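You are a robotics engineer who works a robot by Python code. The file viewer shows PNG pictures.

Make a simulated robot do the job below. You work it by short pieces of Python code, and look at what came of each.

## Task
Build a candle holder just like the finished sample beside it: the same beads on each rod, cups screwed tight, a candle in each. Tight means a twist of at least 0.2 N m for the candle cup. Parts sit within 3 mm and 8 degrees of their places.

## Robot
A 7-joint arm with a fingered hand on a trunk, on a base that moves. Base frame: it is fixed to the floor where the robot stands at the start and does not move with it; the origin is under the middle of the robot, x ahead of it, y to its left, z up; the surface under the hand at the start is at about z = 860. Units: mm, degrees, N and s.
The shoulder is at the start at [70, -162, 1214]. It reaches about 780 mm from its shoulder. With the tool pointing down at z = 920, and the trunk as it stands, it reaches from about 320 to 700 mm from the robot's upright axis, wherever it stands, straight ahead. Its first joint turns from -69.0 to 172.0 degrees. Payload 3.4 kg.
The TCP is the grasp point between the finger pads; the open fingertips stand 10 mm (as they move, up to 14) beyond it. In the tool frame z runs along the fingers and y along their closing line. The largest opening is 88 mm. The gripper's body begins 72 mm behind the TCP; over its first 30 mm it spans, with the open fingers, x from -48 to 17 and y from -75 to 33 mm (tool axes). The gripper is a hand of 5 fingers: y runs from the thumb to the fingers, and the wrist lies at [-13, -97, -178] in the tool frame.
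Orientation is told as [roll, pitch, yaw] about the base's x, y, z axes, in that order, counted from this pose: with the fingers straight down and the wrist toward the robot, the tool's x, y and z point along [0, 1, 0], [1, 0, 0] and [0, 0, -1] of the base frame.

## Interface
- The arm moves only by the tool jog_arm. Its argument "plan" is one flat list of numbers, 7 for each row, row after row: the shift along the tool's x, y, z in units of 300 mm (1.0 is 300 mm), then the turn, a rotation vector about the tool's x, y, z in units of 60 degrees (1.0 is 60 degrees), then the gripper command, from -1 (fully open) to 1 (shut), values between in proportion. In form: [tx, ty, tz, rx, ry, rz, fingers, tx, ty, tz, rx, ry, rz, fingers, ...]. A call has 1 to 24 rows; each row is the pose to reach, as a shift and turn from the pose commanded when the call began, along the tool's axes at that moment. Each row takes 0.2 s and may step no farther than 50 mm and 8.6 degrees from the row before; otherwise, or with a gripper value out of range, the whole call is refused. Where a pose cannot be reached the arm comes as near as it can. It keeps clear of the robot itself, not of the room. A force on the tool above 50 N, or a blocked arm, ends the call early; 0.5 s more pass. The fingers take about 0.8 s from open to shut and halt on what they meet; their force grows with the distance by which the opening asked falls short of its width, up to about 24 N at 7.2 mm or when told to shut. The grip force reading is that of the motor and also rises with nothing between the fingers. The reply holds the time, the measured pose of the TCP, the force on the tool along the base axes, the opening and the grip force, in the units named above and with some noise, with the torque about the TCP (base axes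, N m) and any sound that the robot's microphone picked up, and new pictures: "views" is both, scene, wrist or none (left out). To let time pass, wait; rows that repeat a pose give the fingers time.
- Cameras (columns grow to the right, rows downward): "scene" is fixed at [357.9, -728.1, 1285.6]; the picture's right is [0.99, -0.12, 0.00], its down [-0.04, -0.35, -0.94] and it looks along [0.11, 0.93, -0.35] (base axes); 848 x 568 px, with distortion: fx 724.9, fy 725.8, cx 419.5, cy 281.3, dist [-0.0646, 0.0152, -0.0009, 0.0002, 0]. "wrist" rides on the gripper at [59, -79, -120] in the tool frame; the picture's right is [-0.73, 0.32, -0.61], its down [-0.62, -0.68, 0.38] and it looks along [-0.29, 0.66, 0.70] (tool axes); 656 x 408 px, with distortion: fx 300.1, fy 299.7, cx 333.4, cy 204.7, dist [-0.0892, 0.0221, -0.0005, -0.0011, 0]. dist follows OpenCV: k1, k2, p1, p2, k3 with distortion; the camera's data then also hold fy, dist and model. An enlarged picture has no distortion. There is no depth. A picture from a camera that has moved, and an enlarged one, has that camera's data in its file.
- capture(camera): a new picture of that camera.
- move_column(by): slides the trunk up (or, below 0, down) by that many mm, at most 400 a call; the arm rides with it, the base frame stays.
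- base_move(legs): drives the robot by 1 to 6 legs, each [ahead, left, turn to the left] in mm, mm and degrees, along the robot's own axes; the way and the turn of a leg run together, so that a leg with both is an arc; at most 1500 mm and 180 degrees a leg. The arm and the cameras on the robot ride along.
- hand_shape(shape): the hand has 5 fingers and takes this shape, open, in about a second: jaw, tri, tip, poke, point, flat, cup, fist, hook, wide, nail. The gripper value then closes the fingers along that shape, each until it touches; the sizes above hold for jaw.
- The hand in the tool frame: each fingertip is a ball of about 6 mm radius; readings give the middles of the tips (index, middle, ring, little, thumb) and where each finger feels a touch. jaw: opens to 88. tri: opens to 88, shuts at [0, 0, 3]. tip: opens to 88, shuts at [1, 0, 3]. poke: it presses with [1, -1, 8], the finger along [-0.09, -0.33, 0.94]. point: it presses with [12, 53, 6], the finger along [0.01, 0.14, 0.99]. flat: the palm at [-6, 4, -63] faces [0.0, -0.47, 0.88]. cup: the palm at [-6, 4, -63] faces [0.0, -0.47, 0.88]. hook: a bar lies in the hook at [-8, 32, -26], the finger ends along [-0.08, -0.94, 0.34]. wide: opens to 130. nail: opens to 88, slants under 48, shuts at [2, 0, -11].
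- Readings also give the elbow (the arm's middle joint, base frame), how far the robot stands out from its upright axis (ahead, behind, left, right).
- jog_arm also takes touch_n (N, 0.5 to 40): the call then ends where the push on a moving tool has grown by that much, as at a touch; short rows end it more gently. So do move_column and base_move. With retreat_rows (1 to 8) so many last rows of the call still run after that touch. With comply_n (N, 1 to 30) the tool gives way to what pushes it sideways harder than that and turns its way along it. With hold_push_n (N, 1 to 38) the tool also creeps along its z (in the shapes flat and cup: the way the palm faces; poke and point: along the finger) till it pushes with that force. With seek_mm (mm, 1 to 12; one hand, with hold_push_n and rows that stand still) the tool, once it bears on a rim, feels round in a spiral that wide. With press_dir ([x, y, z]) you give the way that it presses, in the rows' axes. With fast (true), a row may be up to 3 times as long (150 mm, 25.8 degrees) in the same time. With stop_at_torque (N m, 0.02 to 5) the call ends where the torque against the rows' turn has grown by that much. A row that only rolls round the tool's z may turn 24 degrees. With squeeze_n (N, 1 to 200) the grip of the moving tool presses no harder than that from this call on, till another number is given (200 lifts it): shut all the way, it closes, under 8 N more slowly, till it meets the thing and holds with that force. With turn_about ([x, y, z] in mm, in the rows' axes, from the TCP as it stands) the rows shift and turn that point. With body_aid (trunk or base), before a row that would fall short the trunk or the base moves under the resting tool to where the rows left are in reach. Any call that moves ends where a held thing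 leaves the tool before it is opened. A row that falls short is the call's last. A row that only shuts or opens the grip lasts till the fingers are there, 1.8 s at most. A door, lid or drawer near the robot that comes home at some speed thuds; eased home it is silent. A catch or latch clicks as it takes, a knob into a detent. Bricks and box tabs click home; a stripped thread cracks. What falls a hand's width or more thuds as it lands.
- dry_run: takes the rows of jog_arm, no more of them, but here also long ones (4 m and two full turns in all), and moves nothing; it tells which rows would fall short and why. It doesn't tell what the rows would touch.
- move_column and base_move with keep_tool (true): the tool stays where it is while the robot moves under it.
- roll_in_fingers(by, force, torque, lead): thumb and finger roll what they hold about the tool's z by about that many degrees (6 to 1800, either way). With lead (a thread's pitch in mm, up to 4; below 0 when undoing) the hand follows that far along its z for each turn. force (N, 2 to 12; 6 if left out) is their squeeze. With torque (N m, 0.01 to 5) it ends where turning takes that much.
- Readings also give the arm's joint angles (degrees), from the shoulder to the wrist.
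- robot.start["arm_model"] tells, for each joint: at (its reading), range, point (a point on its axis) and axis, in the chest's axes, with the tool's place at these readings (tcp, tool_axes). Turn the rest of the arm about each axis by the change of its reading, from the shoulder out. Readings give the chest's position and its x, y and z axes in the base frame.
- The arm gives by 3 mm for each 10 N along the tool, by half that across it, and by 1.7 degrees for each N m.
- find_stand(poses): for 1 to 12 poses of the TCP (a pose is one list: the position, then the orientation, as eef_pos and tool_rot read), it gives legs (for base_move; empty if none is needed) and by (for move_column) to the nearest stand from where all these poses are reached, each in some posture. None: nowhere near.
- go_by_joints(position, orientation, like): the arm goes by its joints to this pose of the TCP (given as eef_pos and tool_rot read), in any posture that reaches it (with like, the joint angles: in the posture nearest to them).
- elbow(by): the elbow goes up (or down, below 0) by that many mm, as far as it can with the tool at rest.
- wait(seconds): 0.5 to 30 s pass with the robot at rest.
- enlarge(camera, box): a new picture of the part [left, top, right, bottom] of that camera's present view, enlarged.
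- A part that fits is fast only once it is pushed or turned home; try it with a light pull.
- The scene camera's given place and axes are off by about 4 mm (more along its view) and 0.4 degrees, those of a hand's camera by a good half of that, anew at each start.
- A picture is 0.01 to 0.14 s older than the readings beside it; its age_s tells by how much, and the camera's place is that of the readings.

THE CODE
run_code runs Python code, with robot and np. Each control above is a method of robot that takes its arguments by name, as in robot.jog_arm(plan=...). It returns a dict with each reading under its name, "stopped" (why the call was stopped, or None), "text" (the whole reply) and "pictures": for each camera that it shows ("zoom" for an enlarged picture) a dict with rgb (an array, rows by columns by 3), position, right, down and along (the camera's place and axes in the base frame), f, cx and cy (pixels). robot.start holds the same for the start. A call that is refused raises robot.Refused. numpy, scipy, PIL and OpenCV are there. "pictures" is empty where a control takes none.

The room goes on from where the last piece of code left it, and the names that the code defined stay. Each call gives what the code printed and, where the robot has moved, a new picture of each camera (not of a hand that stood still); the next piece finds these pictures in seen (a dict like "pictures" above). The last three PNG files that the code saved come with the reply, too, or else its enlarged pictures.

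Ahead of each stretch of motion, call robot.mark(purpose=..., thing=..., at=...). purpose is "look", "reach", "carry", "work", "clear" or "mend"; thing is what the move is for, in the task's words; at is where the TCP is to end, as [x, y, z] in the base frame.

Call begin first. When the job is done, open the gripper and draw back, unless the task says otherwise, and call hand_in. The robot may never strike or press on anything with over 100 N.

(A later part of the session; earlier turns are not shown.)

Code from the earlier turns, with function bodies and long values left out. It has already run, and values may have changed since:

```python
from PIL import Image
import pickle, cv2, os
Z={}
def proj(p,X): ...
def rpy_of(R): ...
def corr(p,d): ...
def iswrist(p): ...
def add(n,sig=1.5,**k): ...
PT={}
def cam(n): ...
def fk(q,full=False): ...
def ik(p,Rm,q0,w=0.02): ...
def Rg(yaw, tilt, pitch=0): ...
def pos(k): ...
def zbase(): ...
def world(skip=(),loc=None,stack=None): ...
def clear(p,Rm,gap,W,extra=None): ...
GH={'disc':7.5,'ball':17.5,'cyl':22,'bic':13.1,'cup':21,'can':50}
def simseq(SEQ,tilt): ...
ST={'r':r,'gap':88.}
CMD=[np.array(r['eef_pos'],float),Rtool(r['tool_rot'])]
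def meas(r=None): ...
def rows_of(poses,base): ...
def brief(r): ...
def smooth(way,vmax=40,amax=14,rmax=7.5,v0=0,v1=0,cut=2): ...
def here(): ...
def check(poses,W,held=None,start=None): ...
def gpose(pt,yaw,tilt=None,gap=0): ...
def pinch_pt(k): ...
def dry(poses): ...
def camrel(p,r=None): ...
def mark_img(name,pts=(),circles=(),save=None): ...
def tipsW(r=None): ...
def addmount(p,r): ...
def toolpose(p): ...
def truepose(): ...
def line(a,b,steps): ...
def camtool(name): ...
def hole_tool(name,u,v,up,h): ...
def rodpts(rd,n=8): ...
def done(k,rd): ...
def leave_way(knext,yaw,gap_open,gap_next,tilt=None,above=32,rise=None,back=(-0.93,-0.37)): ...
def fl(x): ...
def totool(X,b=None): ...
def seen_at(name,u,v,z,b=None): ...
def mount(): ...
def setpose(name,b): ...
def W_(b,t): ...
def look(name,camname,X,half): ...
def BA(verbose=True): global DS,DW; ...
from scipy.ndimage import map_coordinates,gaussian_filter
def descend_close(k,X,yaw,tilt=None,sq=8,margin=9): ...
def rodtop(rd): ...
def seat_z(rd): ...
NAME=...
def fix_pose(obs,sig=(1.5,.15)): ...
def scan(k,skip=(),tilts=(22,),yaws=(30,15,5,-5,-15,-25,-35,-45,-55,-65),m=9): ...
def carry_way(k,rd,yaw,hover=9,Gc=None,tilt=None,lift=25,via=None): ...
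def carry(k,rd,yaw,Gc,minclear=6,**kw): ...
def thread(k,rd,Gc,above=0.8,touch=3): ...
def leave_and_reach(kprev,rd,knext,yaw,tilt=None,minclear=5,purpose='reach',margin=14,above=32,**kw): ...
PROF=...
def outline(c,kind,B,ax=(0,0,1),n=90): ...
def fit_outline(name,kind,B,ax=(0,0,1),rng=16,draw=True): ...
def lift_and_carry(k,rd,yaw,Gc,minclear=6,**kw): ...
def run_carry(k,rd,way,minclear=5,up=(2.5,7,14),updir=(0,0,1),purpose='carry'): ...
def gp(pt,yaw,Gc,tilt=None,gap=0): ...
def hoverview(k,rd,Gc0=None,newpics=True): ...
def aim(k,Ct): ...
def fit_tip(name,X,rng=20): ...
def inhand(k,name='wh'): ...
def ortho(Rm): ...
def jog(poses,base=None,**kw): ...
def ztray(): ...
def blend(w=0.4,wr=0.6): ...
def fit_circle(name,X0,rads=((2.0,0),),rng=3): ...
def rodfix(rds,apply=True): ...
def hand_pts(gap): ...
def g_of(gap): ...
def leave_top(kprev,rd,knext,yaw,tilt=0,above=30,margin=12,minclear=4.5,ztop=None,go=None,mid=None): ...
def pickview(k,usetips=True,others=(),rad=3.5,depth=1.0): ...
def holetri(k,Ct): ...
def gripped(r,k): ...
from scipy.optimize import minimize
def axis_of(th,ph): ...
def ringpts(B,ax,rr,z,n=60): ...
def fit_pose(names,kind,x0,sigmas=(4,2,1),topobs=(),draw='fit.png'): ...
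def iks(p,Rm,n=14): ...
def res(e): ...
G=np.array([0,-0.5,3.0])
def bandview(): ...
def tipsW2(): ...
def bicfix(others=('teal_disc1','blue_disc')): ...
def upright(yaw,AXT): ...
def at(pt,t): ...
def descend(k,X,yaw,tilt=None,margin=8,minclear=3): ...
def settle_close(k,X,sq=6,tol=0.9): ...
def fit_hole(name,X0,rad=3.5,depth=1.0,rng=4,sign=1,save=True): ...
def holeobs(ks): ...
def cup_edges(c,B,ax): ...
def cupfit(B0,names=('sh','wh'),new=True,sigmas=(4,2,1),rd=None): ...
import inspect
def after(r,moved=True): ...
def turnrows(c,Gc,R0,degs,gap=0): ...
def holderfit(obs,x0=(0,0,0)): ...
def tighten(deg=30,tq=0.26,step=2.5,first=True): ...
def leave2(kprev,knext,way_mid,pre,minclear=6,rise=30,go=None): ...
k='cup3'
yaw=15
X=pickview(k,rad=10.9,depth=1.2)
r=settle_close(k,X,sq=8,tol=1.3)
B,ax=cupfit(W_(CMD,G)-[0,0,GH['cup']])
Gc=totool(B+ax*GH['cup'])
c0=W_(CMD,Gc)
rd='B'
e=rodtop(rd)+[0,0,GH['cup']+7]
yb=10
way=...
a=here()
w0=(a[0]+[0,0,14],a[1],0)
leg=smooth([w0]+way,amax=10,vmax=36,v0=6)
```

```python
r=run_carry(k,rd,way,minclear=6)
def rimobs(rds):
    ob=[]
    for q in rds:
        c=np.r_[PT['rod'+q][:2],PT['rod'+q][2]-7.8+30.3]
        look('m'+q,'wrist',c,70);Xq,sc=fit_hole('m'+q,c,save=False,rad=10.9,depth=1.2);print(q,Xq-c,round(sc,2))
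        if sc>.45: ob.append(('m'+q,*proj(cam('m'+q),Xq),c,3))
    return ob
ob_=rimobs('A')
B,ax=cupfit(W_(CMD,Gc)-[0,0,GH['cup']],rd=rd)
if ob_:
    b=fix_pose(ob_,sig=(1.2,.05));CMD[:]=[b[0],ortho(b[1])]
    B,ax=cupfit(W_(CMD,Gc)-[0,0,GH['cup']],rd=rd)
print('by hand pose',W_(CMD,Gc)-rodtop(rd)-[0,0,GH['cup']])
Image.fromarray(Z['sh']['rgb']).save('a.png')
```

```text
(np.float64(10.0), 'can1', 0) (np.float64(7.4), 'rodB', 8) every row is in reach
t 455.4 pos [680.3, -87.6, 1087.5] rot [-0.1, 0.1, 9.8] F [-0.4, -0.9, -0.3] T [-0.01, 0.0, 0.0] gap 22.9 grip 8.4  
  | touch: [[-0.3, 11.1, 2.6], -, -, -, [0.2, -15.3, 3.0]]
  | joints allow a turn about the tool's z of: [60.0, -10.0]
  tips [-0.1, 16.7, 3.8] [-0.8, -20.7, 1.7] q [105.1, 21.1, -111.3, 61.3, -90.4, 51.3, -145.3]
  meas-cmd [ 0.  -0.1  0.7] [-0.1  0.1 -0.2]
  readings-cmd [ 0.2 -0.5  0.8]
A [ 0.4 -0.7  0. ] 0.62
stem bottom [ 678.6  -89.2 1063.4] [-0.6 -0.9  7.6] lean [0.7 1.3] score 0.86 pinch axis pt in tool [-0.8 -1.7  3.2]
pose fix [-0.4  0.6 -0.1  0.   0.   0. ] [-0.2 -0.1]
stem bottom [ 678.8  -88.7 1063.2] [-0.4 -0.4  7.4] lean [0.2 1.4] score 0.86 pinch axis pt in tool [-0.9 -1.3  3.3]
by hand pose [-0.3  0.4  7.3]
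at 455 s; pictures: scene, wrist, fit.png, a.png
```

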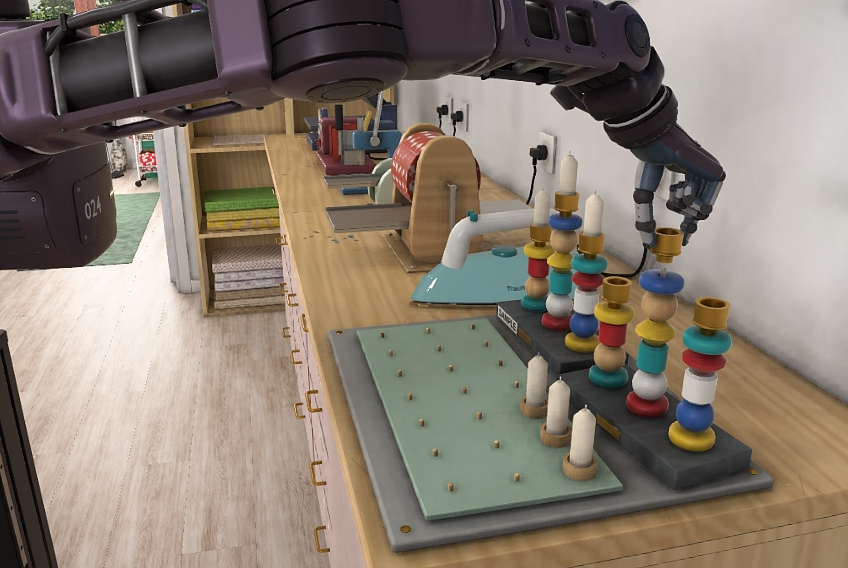

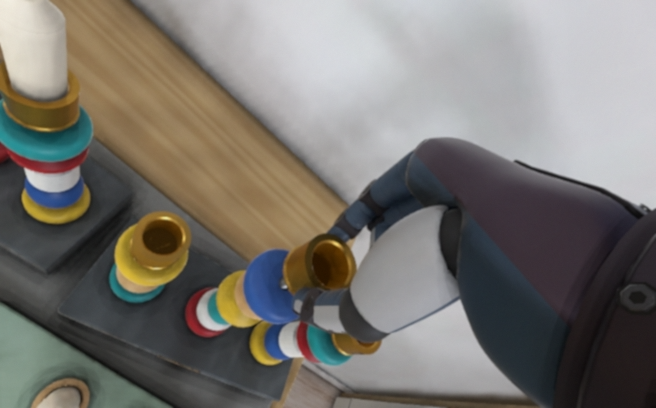

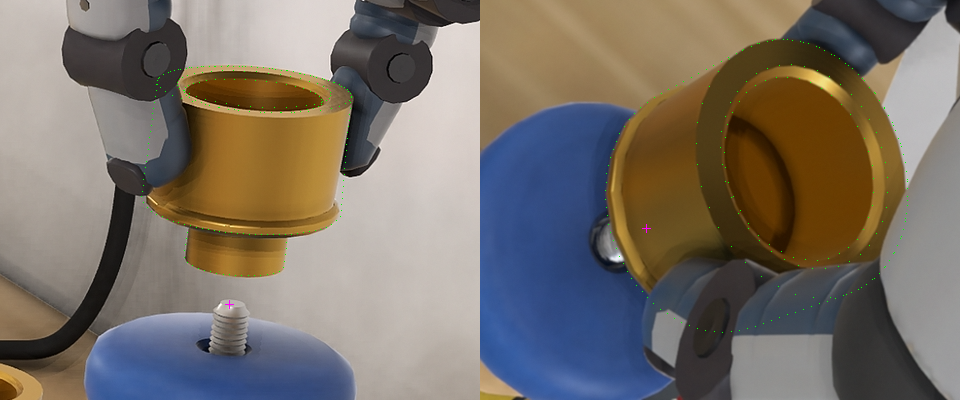

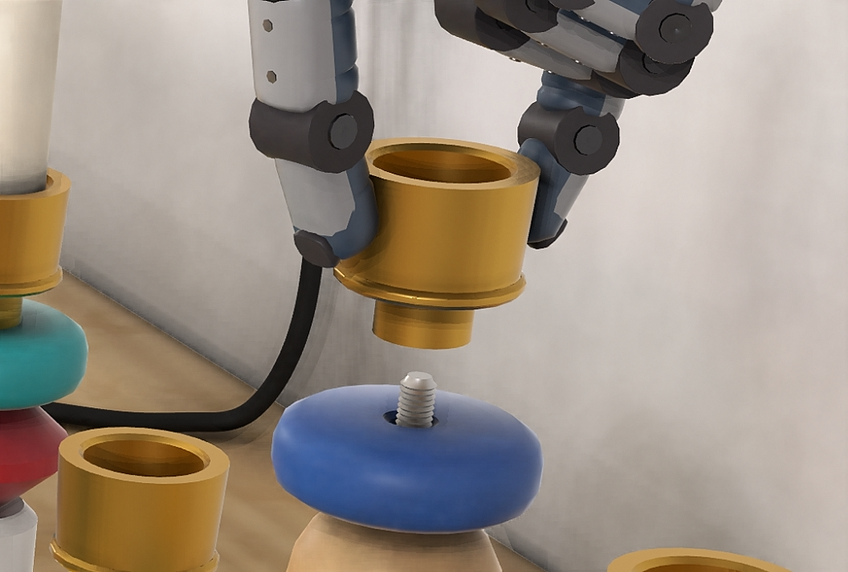

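```python
a=here();d=np.array([0.2,0.0,0])
rows=[(a[0]+d+[0,0,-z],a[1],0) for z in (3,6.5,9,11,12.5,13.7)]
r=jog(rows,touch_n=2.5)
if r['stopped']: CMD[0][:2]=rows[-1][0][:2]
B,ax=cupfit(W_(CMD,Gc)-[0,0,GH['cup']],rd=rd)
Image.fromarray(Z['sh']['rgb']).save('a.png')
```

```text
t 457.5 pos [681.3, -87.5, 1075.0] rot [-0.1, 0.1, 9.8] F [-0.5, -2.3, 0.5] T [0.01, -0.03, 0.04] gap 22.9 grip 7.8 STOP stopped in row 6: the force on the tool changed by as much as was asked; the commanded pose now lies on the row's line, as far along as the tool got
  | touch: [[0.1, 12.6, 3.3], -, -, -, [-0.2, -16.7, 2.2]]
  | joints allow a turn about the tool's z of: [60.0, -10.0]
  | stopped in row 6: the force on the tool changed by as much as was asked; the commanded pose now lies on the row's line, as far along as the tool got
  tips [0.5, 15.6, 2.7] [-0.4, -22.0, 1.9] q [103.8, 20.9, -111.6, 61.2, -91.3, 50.1, -144.6]
  meas-cmd [0. 0. 0.] [0. 0. 0.]
stem bottom [ 678.9  -89.3 1051.2] [-0.2 -0.9 -4.7] lean [0.1 1.8] score 0.87 pinch axis pt in tool [-1.3 -1.4  3.3]
at 457 s; pictures: scene, wrist, fit.png, a.png
```

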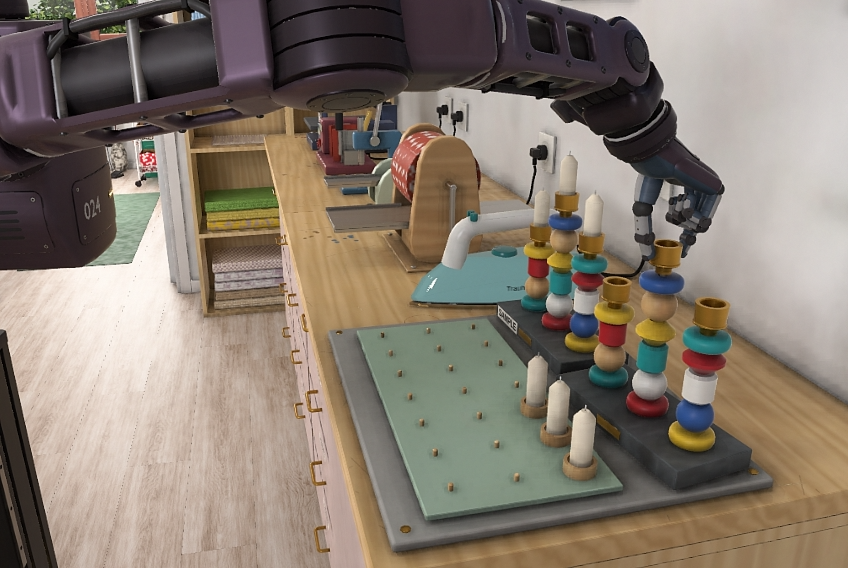

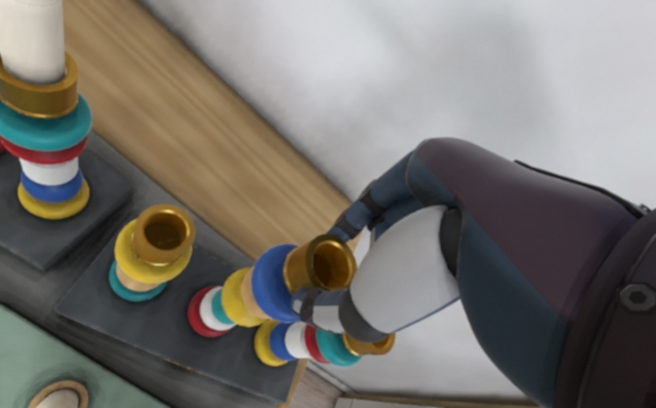

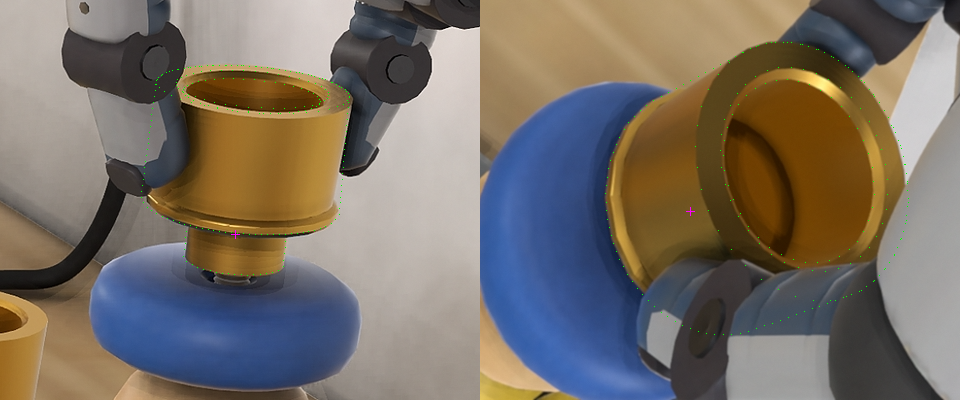

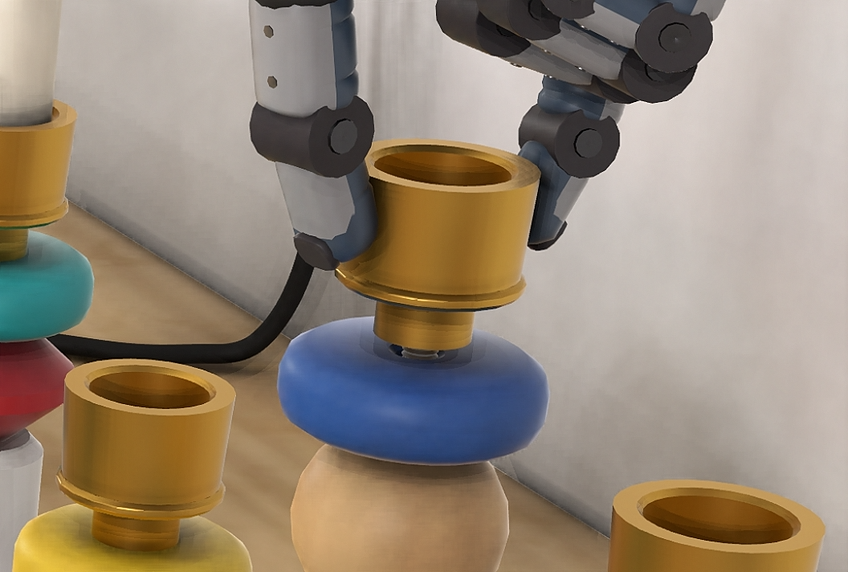

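```python
robot.mark(purpose='work',thing='candle cup',at=fl(np.r_[rodtop('B')[:2],seat_z('B')-1.3+GH['cup']+3]))
a=here();zs=CMD[0][2]
r=jog([(a[0]+[-0.3,-0.6,0],a[1],0)]*3,hold_push_n=3,squeeze_n=8);print('sank',CMD[0][2]-zs)
Bp,ax=cupfit(W_(CMD,Gc)-[0,0,GH['cup']],rd=rd)
assert Bp[2]-rodtop(rd)[2]<-4
r=robot.roll_in_fingers(by=1100,lead=1.0,force=8,torque=0.09)
after(r);print(r['stopped']);blend()
B,ax=cupfit(np.r_[rodtop(rd)[:2],1048.2],rd=rd)
Image.fromarray(Z['sh']['rgb']).save('a.png')
```

```text
t 458.2 pos [681.3, -87.6, 1074.8] rot [-0.1, 0.1, 9.9] F [-0.6, -1.5, 1.9] T [-0.04, 0.01, 0.03] gap 22.9 grip 7.9  
  | mean force: [-0.96, -2.12, 1.25]
  | touch: [[0.2, 12.5, 3.3], -, -, -, [-0.3, -17.7, 2.1]]
  | joints allow a turn about the tool's z of: [60.0, -10.0]
  tips [0.5, 15.6, 2.7] [-0.4, -22.0, 1.9] q [103.8, 21.0, -111.6, 61.2, -91.3, 50.0, -144.7]
  meas-cmd [0. 0. 0.] [0. 0. 0.]
sank -0.20000000000004547
stem bottom [ 679.2  -89.4 1051.3] [ 0.  -1.1 -4.6] lean [1.4 1.4] score 0.79 pinch axis pt in tool [-1.  -1.8  3.1]
t 505.9 pos [681.3, -88.1, 1069.1] rot [-0.1, 0.1, 9.8] F [-0.5, -0.1, 0.2] T [0.01, 0.03, 0.0] gap 31.7 grip 0.0 STOP the twist at the wrist rose to the torque asked for
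  | fingers rolled: 871.0
  | strokes: 24
  | stopped: the twist at the wrist rose to the torque asked for
  tips [0.5, 20.4, 2.9] [-0.2, -25.3, 2.4] q [103.6, 21.1, -111.8, 61.6, -91.8, 49.7, -144.1]
the twist at the wrist rose to the torque asked for
  readings-cmd [-0.6 -0.3  0.8]
stem bottom [ 678.5  -90.4 1048.5] [-0.6 -2.1 -7.4] lean [0.1 2.1] score 0.77 pinch axis pt in tool [-1.  -2.7  0.5]
at 506 s; pictures: scene, wrist, fit.png, a.png
```

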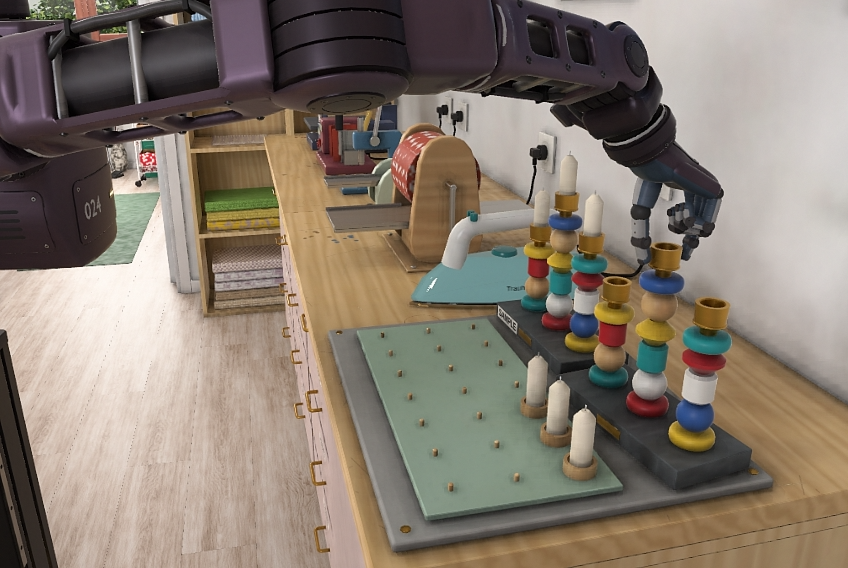

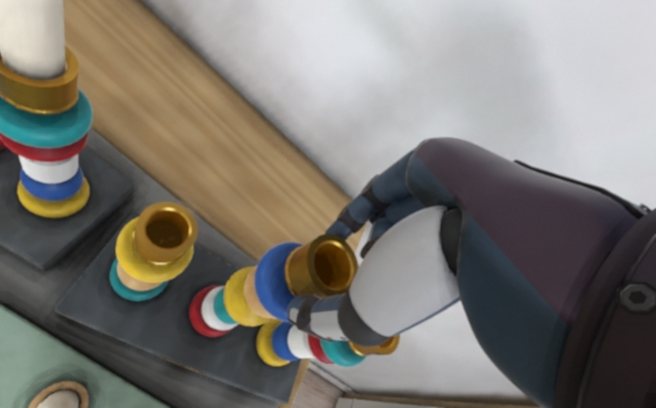

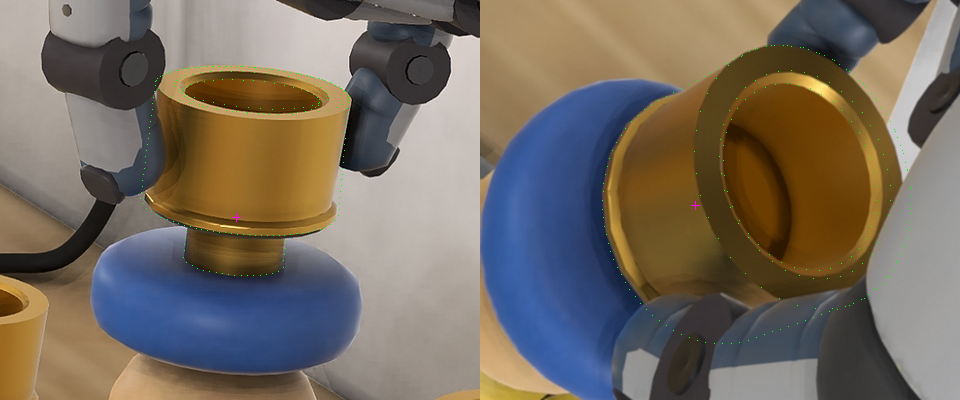

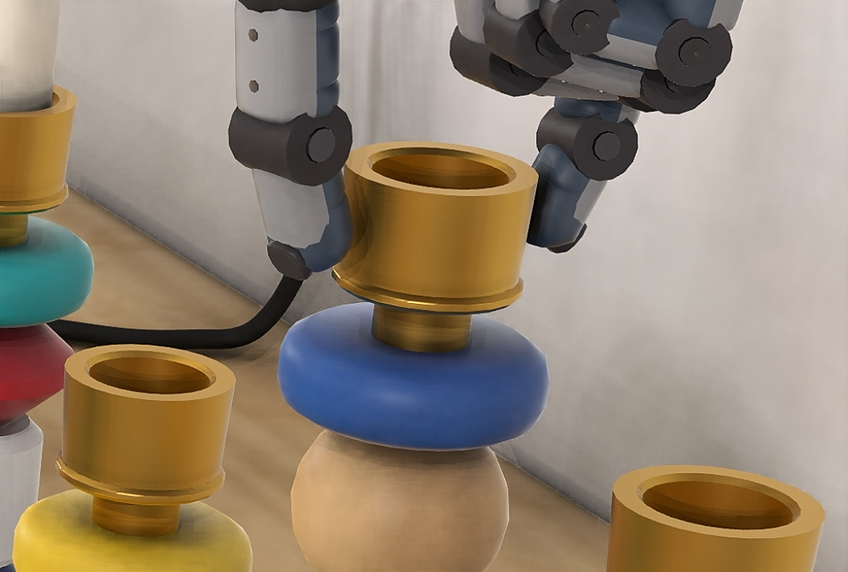

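```python
c=np.r_[rodtop('B')[:2],1048.3+30.3]
ob_=rimobs('AB')
r=ST['r'];ft=r['fingertips'];half=(ft[0][1]-ft[4][1])/2
tl=[np.array([0,half-.5,3]),np.array([0,-half-.5,2.8])];look('sp','scene',CMD[0],71);T_=[]
for t in tl:
    uv,s,pts=fit_tip('sp',W_(CMD,t),rng=16);print('  tip',uv-proj(cam('sp'),W_(CMD,t)),round(s,2))
b=fix_pose(ob_,sig=(1.5,.05));print('cup axis in tool',totool(np.r_[rodtop('B')[:2],1048.3+20.5],b),'before',totool(np.r_[rodtop('B')[:2],1048.3+20.5]))
```

```text
A [-0.  -1.7  0. ] 0.55
B [-0.7 -1.   0. ] 0.55
  tip [ -9. -11.] 0.38
  tip [-16.  -2.] 0.37
pose fix [-0.3  1.5  1.1  0.   0.   0. ] [-0.4 -0.   0.3 -0.2]
cup axis in tool [-1.3 -1.9  1.7] before [ 0.2 -1.9  0.6]
at 506 s; pictures: 709_zoom.png, 710_zoom.png, 711_zoom.png
```

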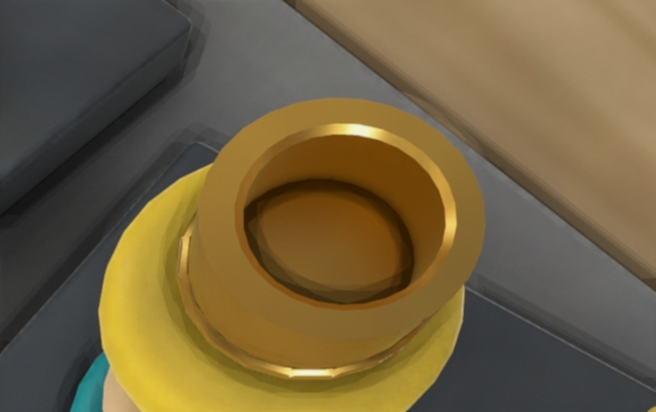

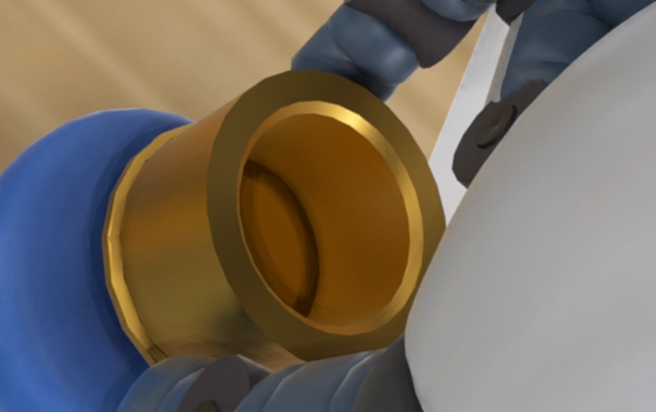

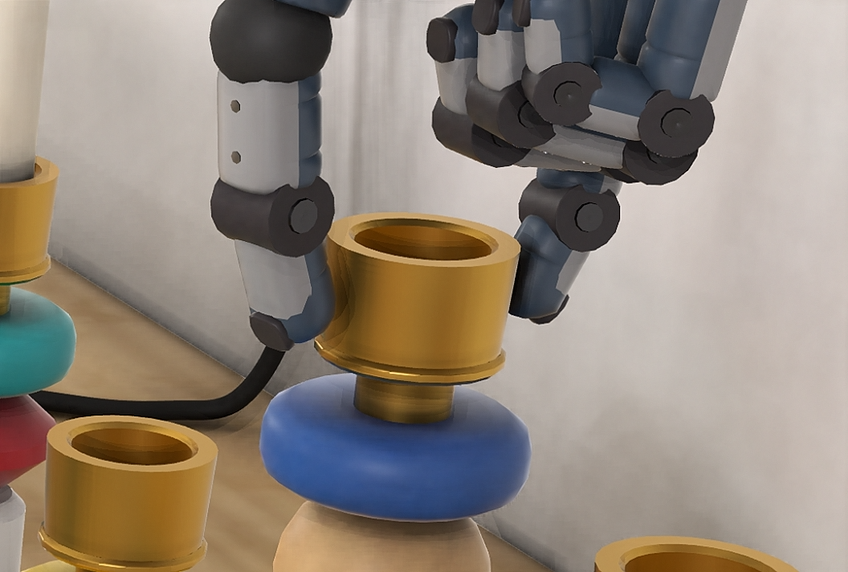

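```python
CMD[:]=[b[0],ortho(b[1])]
a=here();p=a[0]+a[1]@np.array([-1.5,-0.6,-1.0])
r=jog([(p,a[1],a[2]),(p,a[1],0)],squeeze_n=24)
r=tighten(deg=35,tq=0.26,first=False)
look('s1','scene',rodtop(rd)+[0,0,8],71);Image.fromarray(Z['s1']['rgb']).save('a.png')
```

```text
t 507.4 pos [679.2, -89.7, 1070.8] rot [0.0, 0.0, 9.7] F [-3.4, -0.8, -0.4] T [-0.01, -0.01, -0.05] gap 20.8 grip 24.3  
  | touch: [[0.8, 14.1, 3.1], -, -, -, [0.1, -14.4, 2.0]]
  | joints allow a turn about the tool's z of: [70.0, -10.0]
  tips [0.1, 15.9, 2.6] [1.2, -18.1, 1.9] q [103.7, 21.4, -111.9, 62.1, -91.9, 49.7, -143.7]
  meas-cmd [-1.3 -1.4 -0.7] [ 0.1 -0.1 -0.1]
[13.2, 13.2, 13.1, 13.1, 13.1] every row is in reach
t 510.6 pos [680.7, -88.2, 1070.2] rot [0.2, -0.1, -13.8] F [-1.3, -1.0, -1.0] T [0.01, 0.03, 0.25] gap 19.4 grip 24.4 STOP stopped in row 11: the torque grew by the amount asked; the commanded pose is now the measured one
  | touch: [[-0.4, 13.1, 3.5], -, -, -, [-1.7, -15.8, 2.6]]
  | joints allow a turn about the tool's z of: [40.0, -40.0]
  | stopped in row 11: the torque grew by the amount asked; the commanded pose is now the measured one
  tips [0.3, 14.8, 3.0] [-2.0, -18.5, 2.6] q [106.0, 15.5, -117.3, 61.1, -99.3, 58.9, -113.7]
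  meas-cmd [0. 0. 0.] [0. 0. 0.]
t 512.0 pos [681.2, -87.3, 1069.6] rot [0.3, 0.1, -14.4] F [0.2, -0.3, 0.1] T [0.01, 0.0, 0.01] gap 39.7 grip 0.1  
  | mean force: [-0.41, -0.18, -0.27]
  | joints allow a turn about the tool's z of: [40.0, -40.0]
  tips [-0.4, 25.1, 2.8] [0.0, -26.1, 3.0] q [106.0, 15.3, -117.3, 61.0, -99.3, 59.2, -113.3]
  meas-cmd [ 0.5  0.9 -0.6] [ 0.1  0.2 -0.6]
at 512 s; pictures: scene, wrist, a.png
```

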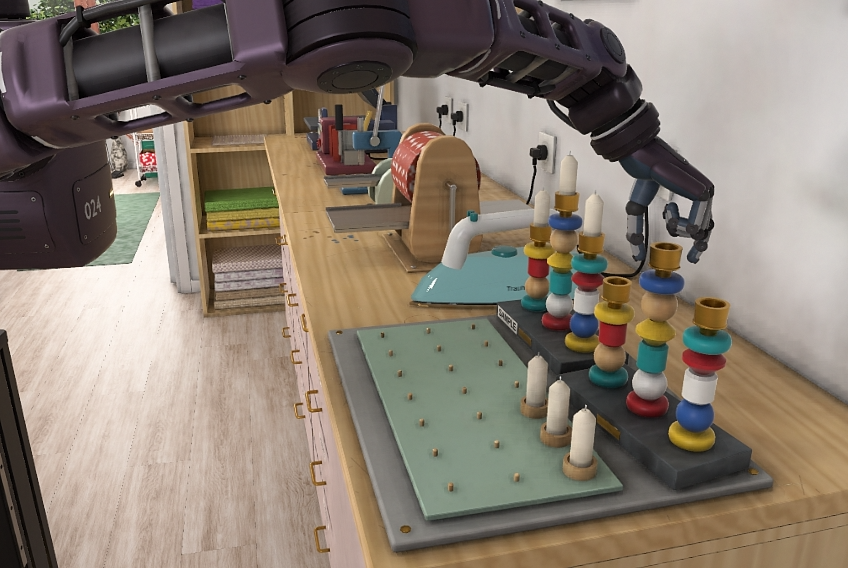

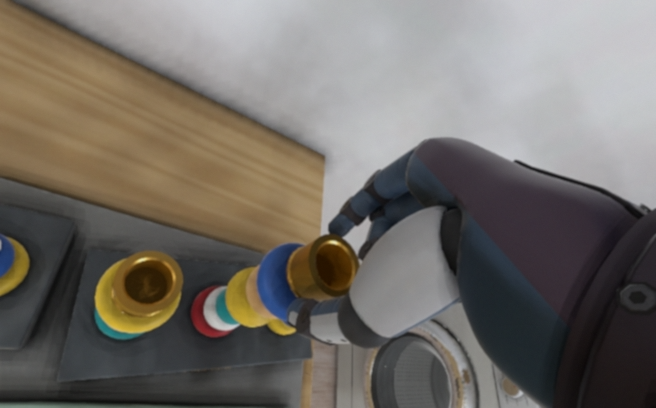

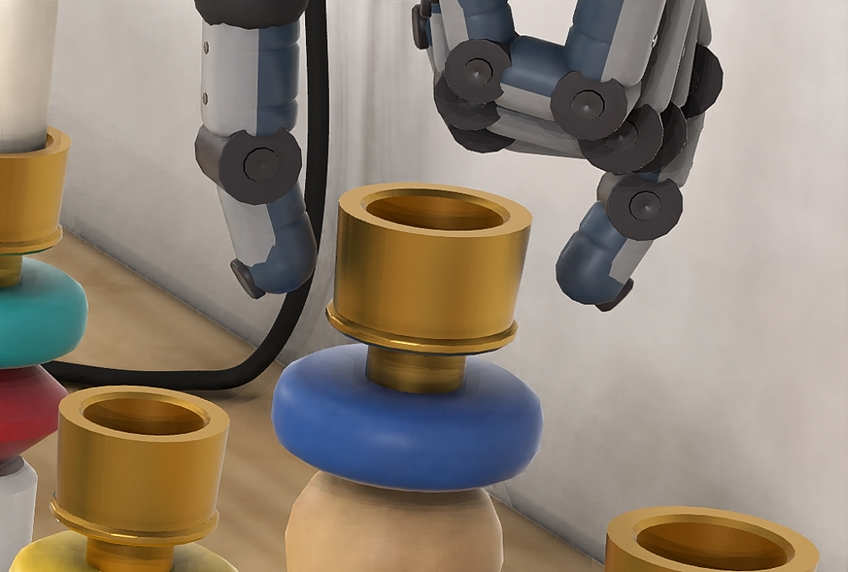

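```python
blend()
ob_=rimobs('AB');b=fix_pose(ob_,sig=(1.5,.05));CMD[:]=[b[0],ortho(b[1])]
t=totool(np.r_[rodtop('B')[:2],1048.3+20.5]);print('cup axis in tool',t)
a=here();p=a[0]+a[1]@(np.array([t[0],t[1]+1.0,0])*0.8)
r=jog([(p,a[1],30),(p,a[1],0)],squeeze_n=24)
r=tighten(deg=24,tq=0.29,step=2,first=False)
look('s1','scene',rodtop(rd)+[0,0,8],71);Image.fromarray(Z['s1']['rgb']).save('a.png')
```

```text
readings-cmd [0.3 0.7 0.2]
A [-0.2 -1.3  0. ] 0.7
B [-0.2 -1.   0. ] 0.66
pose fix [ 0.1  1.2  0.3  0.  -0.  -0. ] [-0.2 -0.4  0.1  0.3]
cup axis in tool [-2.  -1.3  1.8]
t 513.7 pos [679.3, -90.0, 1070.6] rot [0.3, 0.1, -14.4] F [0.9, -0.5, 0.1] T [-0.03, -0.01, 0.0] gap 21.0 grip 24.3  
  | touch: [[1.2, 13.3, 2.5], -, -, -, [0.6, -16.7, 2.1]]
  | joints allow a turn about the tool's z of: [40.0, -40.0]
  tips [1.7, 16.7, 2.9] [0.2, -20.3, 1.3] q [106.2, 15.8, -117.4, 61.7, -99.4, 59.2, -113.0]
  meas-cmd [-1.  -1.8  0. ] [ 0.1  0.1 -0.2]
[12.7, 12.7, 12.7, 12.8] every row is in reach
t 516.8 pos [679.8, -89.8, 1070.6] rot [0.3, 0.0, -30.3] F [-1.0, 0.7, 1.0] T [0.03, 0.03, 0.32] gap 20.2 grip 23.2 STOP stopped in row 9: the torque grew by the amount asked; the commanded pose is now the measured one
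  | touch: [[0.3, 13.4, 3.1], -, -, -, [-1.8, -15.9, 1.6]]
  | joints allow a turn about the tool's z of: [20.0, -50.0]
  | stopped in row 9: the torque grew by the amount asked; the commanded pose is now the measured one
  tips [1.7, 15.4, 3.3] [-2.7, -19.1, 2.1] q [105.6, 10.1, -119.0, 55.4, -99.2, 67.8, -100.1]
  meas-cmd [0. 0. 0.] [0. 0. 0.]
t 518.2 pos [681.3, -88.9, 1070.7] rot [0.2, 0.0, -30.8] F [0.4, 0.6, -0.3] T [0.04, -0.02, -0.02] gap 39.1 grip 0.0  
  | mean force: [-0.27, -0.14, 0.15]
  | joints allow a turn about the tool's z of: [20.0, -50.0]
  tips [0.0, 24.8, 3.1] [0.0, -25.4, 1.7] q [105.6, 9.9, -119.0, 55.0, -99.2, 68.2, -99.8]
  meas-cmd [1.5 0.9 0.1] [-0.1  0.1 -0.5]
at 518 s; pictures: scene, wrist, a.png
```

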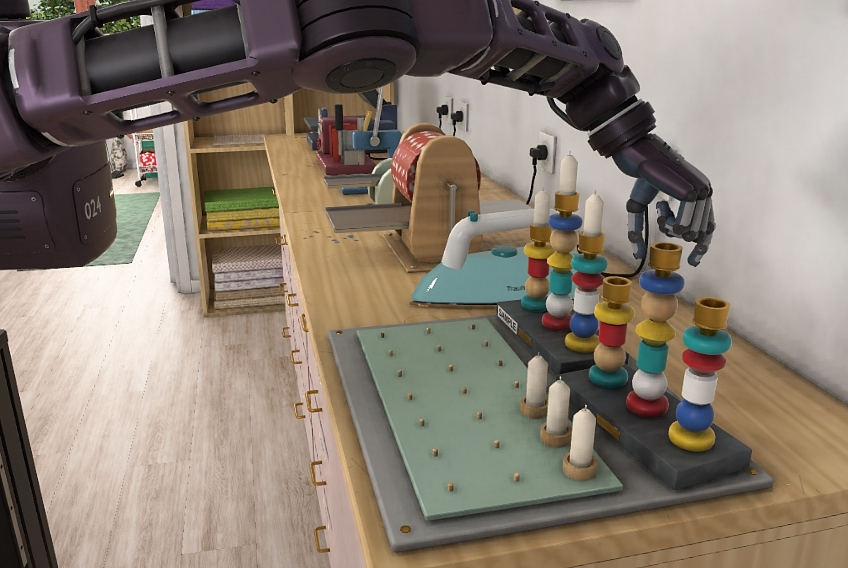

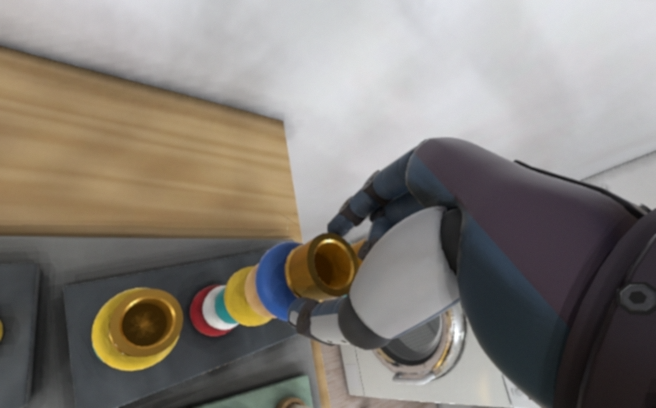

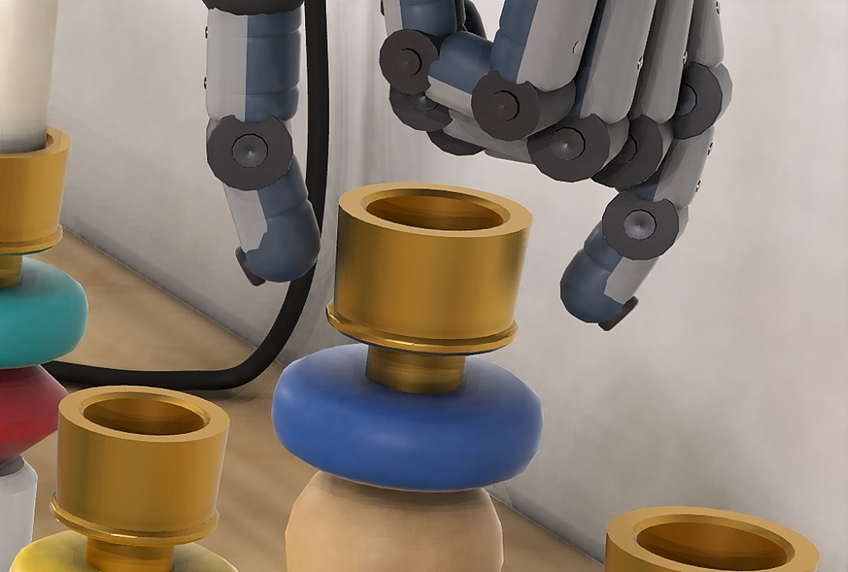

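```python
done('cup3','B');blend()
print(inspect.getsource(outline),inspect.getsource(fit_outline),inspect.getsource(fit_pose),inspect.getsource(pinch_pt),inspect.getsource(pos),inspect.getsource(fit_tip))
print(PROF.keys(),PROF.get('can'));print([pos('can%d'%i) for i in(1,2,3)],NAME['can1'])
look('c1','scene',np.array([571,-85,920]),71);Image.fromarray(Z['c1']['rgb']).save('a.png')
look('c2','scene',np.array([661,70,1065]),71);Image.fromarray(Z['c2']['rgb']).save('b.png')
```

```text
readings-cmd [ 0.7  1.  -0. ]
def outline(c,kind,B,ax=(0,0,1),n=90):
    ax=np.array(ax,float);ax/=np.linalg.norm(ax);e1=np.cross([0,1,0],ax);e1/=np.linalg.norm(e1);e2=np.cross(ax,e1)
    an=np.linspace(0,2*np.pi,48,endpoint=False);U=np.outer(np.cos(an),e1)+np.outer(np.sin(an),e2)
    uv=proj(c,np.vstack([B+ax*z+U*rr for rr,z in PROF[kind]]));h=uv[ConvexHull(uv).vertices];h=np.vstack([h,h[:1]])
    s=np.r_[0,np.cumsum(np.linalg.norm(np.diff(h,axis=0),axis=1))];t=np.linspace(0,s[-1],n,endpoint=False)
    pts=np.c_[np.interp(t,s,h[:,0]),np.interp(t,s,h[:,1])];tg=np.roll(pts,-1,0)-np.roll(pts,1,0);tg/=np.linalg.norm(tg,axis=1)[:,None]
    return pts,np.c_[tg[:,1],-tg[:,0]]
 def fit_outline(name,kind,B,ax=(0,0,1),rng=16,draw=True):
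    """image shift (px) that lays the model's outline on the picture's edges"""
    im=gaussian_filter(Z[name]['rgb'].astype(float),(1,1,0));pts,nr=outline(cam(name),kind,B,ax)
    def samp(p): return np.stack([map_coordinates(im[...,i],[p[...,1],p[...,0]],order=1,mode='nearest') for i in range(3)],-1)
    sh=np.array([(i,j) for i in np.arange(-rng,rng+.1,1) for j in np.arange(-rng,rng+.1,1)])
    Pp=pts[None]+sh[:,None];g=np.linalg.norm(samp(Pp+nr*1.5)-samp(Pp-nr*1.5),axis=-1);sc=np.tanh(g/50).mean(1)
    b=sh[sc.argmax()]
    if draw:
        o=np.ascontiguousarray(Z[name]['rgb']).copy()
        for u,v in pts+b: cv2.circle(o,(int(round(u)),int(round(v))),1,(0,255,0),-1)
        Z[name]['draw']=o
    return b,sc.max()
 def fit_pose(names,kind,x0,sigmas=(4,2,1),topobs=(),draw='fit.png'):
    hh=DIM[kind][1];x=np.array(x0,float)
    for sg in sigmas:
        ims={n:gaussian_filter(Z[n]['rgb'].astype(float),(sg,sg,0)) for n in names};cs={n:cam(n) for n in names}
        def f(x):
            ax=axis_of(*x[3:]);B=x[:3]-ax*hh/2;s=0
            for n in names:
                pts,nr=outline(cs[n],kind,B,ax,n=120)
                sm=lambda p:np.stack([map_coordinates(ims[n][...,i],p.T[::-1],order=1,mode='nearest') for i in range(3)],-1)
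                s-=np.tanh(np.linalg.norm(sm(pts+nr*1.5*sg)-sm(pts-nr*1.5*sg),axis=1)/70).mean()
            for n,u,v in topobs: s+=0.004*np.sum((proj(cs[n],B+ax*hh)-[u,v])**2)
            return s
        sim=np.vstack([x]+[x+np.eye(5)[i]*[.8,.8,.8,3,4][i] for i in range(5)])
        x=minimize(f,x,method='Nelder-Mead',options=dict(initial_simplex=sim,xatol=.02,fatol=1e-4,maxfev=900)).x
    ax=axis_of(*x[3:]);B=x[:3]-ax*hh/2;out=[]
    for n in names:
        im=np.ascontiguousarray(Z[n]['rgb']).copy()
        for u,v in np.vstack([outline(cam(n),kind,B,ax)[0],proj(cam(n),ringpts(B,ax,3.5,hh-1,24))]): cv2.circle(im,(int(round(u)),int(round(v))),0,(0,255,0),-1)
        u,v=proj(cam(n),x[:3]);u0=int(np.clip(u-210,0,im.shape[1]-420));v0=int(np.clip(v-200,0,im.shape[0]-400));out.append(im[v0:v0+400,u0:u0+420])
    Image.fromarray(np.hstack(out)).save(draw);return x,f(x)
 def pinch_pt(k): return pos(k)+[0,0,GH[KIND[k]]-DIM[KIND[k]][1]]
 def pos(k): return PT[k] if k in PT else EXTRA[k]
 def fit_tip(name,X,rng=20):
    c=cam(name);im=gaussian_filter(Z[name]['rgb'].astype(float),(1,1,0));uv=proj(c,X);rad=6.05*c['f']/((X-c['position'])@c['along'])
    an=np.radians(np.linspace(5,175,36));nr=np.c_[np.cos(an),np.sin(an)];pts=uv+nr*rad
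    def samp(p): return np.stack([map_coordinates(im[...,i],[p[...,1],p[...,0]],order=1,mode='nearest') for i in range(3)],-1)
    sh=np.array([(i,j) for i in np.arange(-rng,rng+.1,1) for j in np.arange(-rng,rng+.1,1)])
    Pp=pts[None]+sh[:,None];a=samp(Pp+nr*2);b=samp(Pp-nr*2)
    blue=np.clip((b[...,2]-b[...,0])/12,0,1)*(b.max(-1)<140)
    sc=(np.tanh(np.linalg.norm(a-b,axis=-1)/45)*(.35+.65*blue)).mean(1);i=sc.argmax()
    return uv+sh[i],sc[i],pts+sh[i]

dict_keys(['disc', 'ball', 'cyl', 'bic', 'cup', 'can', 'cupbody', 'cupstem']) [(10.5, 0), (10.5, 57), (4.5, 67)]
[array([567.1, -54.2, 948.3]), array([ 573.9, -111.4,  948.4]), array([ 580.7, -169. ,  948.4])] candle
at 518 s; pictures: a.png, b.png
```

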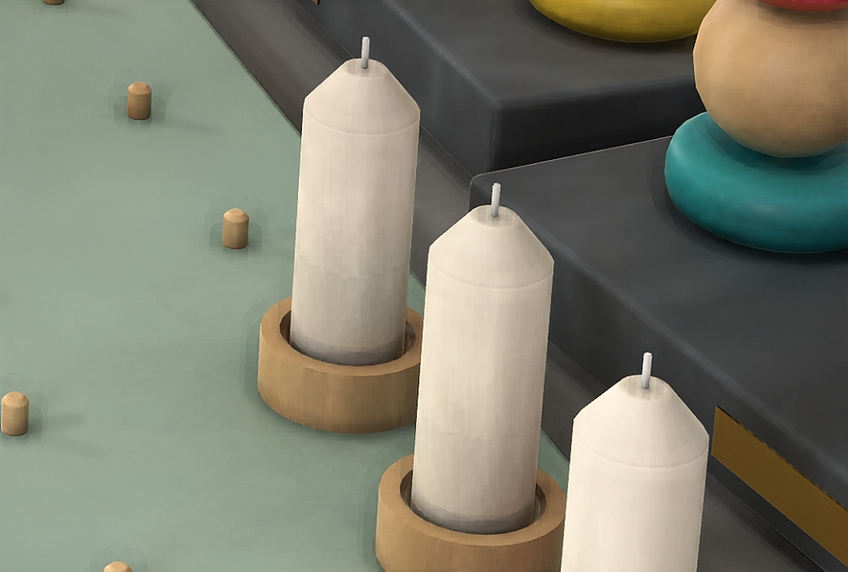

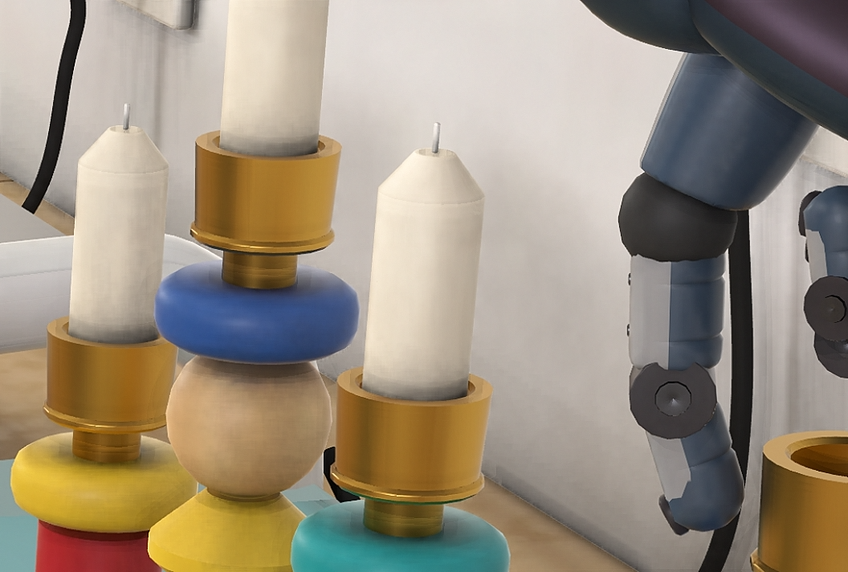

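```python
def can_edges(c,Tp,ax,length=66,prof=None):
    rr,sd,rt=prof or CANP
    PROF['_c']=[(rr,-length),(rr,-sd),(rt,0)]
    p,n=outline(c,'_c',Tp,ax,n=150);w=np.ones(len(p))
    if length<66:
        bot=proj(c,ringpts(Tp,ax,rr,-length,48));w=(np.linalg.norm(p[:,None]-bot[None],axis=2).min(1)>7)*1.
    q=proj(c,ringpts(Tp,ax,rt,0,24));tg=np.roll(q,-1,0)-np.roll(q,1,0);tg/=np.linalg.norm(tg,axis=1)[:,None]
    return np.vstack([p,q]),np.vstack([n,np.c_[tg[:,1],-tg[:,0]]]),np.r_[w,np.ones(24)*.5]
CANP=(10.4,9.5,4.5)
def edge_score(ims,cs,edges,sg):
    s=0
    for n in ims:
        pts,nr,w=edges(cs[n]);sm=lambda p:np.stack([map_coordinates(ims[n][...,i],p.T[::-1],order=1,mode='nearest') for i in range(3)],-1)
        s+=(w*np.tanh(np.linalg.norm(sm(pts+nr*1.5*sg)-sm(pts-nr*1.5*sg),axis=1)/70)).sum()/150
    return s
im=np.ascontiguousarray(Z['c1']['rgb']).copy()
for j in('can1','can2'):
    x=np.r_[pos(j)[0],pos(j)[2],CANP]
    for sg in(3,1.5,1):
        ims={'c1':gaussian_filter(Z['c1']['rgb'].astype(float),(sg,sg,0))};cs={'c1':cam('c1')}
        f=lambda x:-edge_score(ims,cs,lambda c:can_edges(c,np.array([x[0],pos(j)[1],x[1]]),np.array([0,0,1.]),40,tuple(x[2:])),sg)
        x=minimize(f,x,method='Nelder-Mead',options=dict(initial_simplex=np.vstack([x]+[x+np.eye(5)[i]*.5 for i in range(5)]),xatol=.02,fatol=1e-4)).x
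    print(j,np.round(x,2),f(x))
    p,n,w=can_edges(cam('c1'),np.array([x[0],pos(j)[1],x[1]]),np.array([0,0,1.]),40,tuple(x[2:]))
    for u,v in p[w>0]: cv2.circle(im,(int(round(u)),int(round(v))),1,(0,200,0),-1)
Image.fromarray(im).save('a.png')
GH['can']=51
for j,rd_,yws in(('can1','A',(10,15,20,25)),('can2','B',(0,10,20)),('can3','C',(0,5,10))):
    e=np.r_[rodtop(rd_)[:2],rodtop(rd_)[2]+77-71+GH['can']]
    print(j,[(yw,clear(*gpose(pinch_pt(j),yw,0,gap=31),world([j])),dry([gpose(pinch_pt(j),yw,0,gap=31)])[:9]) for yw in yws])
    print(rd_,[(yw,clear(*gp(e,yw,G,0,31),world()),dry([gp(e,yw,G,0,31),gp(e+[0,0,30],yw,G,0,31)])[:9]) for yw in yws])
print(clear(*gpose(pinch_pt('can1'),20,0,gap=31),[w for w in world() if w[0]=='can1']))
```

```text
can1 [567.2 948.2  10.4   8.3   4. ] -0.6934729092085274
can2 [573.9 947.9  10.4   7.9   3.9] -0.7385161018464746
can1 [(10, (np.float64(16.3), 'can2'), 'every row'), (15, (np.float64(16.7), 'can2'), 'every row'), (20, (np.float64(17.4), 'can2'), 'every row'), (25, (np.float64(18.5), 'can2'), 'every row')]
A [(10, (np.float64(14.9), 'cup3'), 'every row'), (15, (np.float64(16.2), 'cup3'), 'every row'), (20, (np.float64(17.2), 'cup3'), 'every row'), (25, (np.float64(17.7), 'cup3'), 'every row')]
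can2 [(0, (np.float64(15.8), 'can3'), 'every row'), (10, (np.float64(16.7), 'can3'), 'every row'), (20, (np.float64(17.7), 'can3'), 'every row')]
B [(0, (np.float64(28.5), 'cup3'), 'every row'), (10, (np.float64(28.5), 'cup3'), 'every row'), (20, (np.float64(28.5), 'cup3'), 'every row')]
can3 [(0, (np.float64(32.7), 'can3ring'), 'every row'), (5, (np.float64(32.7), 'can3ring'), 'every row'), (10, (np.float64(32.7), 'can3ring'), 'every row')]
C [(0, (np.float64(28.5), 'cup2'), 'every row'), (5, (np.float64(28.5), 'cup2'), 'every row'), (10, (np.float64(28.5), 'cup2'), 'every row')]
(np.float64(-1.5), 'can1')
at 518 s; pictures: scene, wrist, a.png
```

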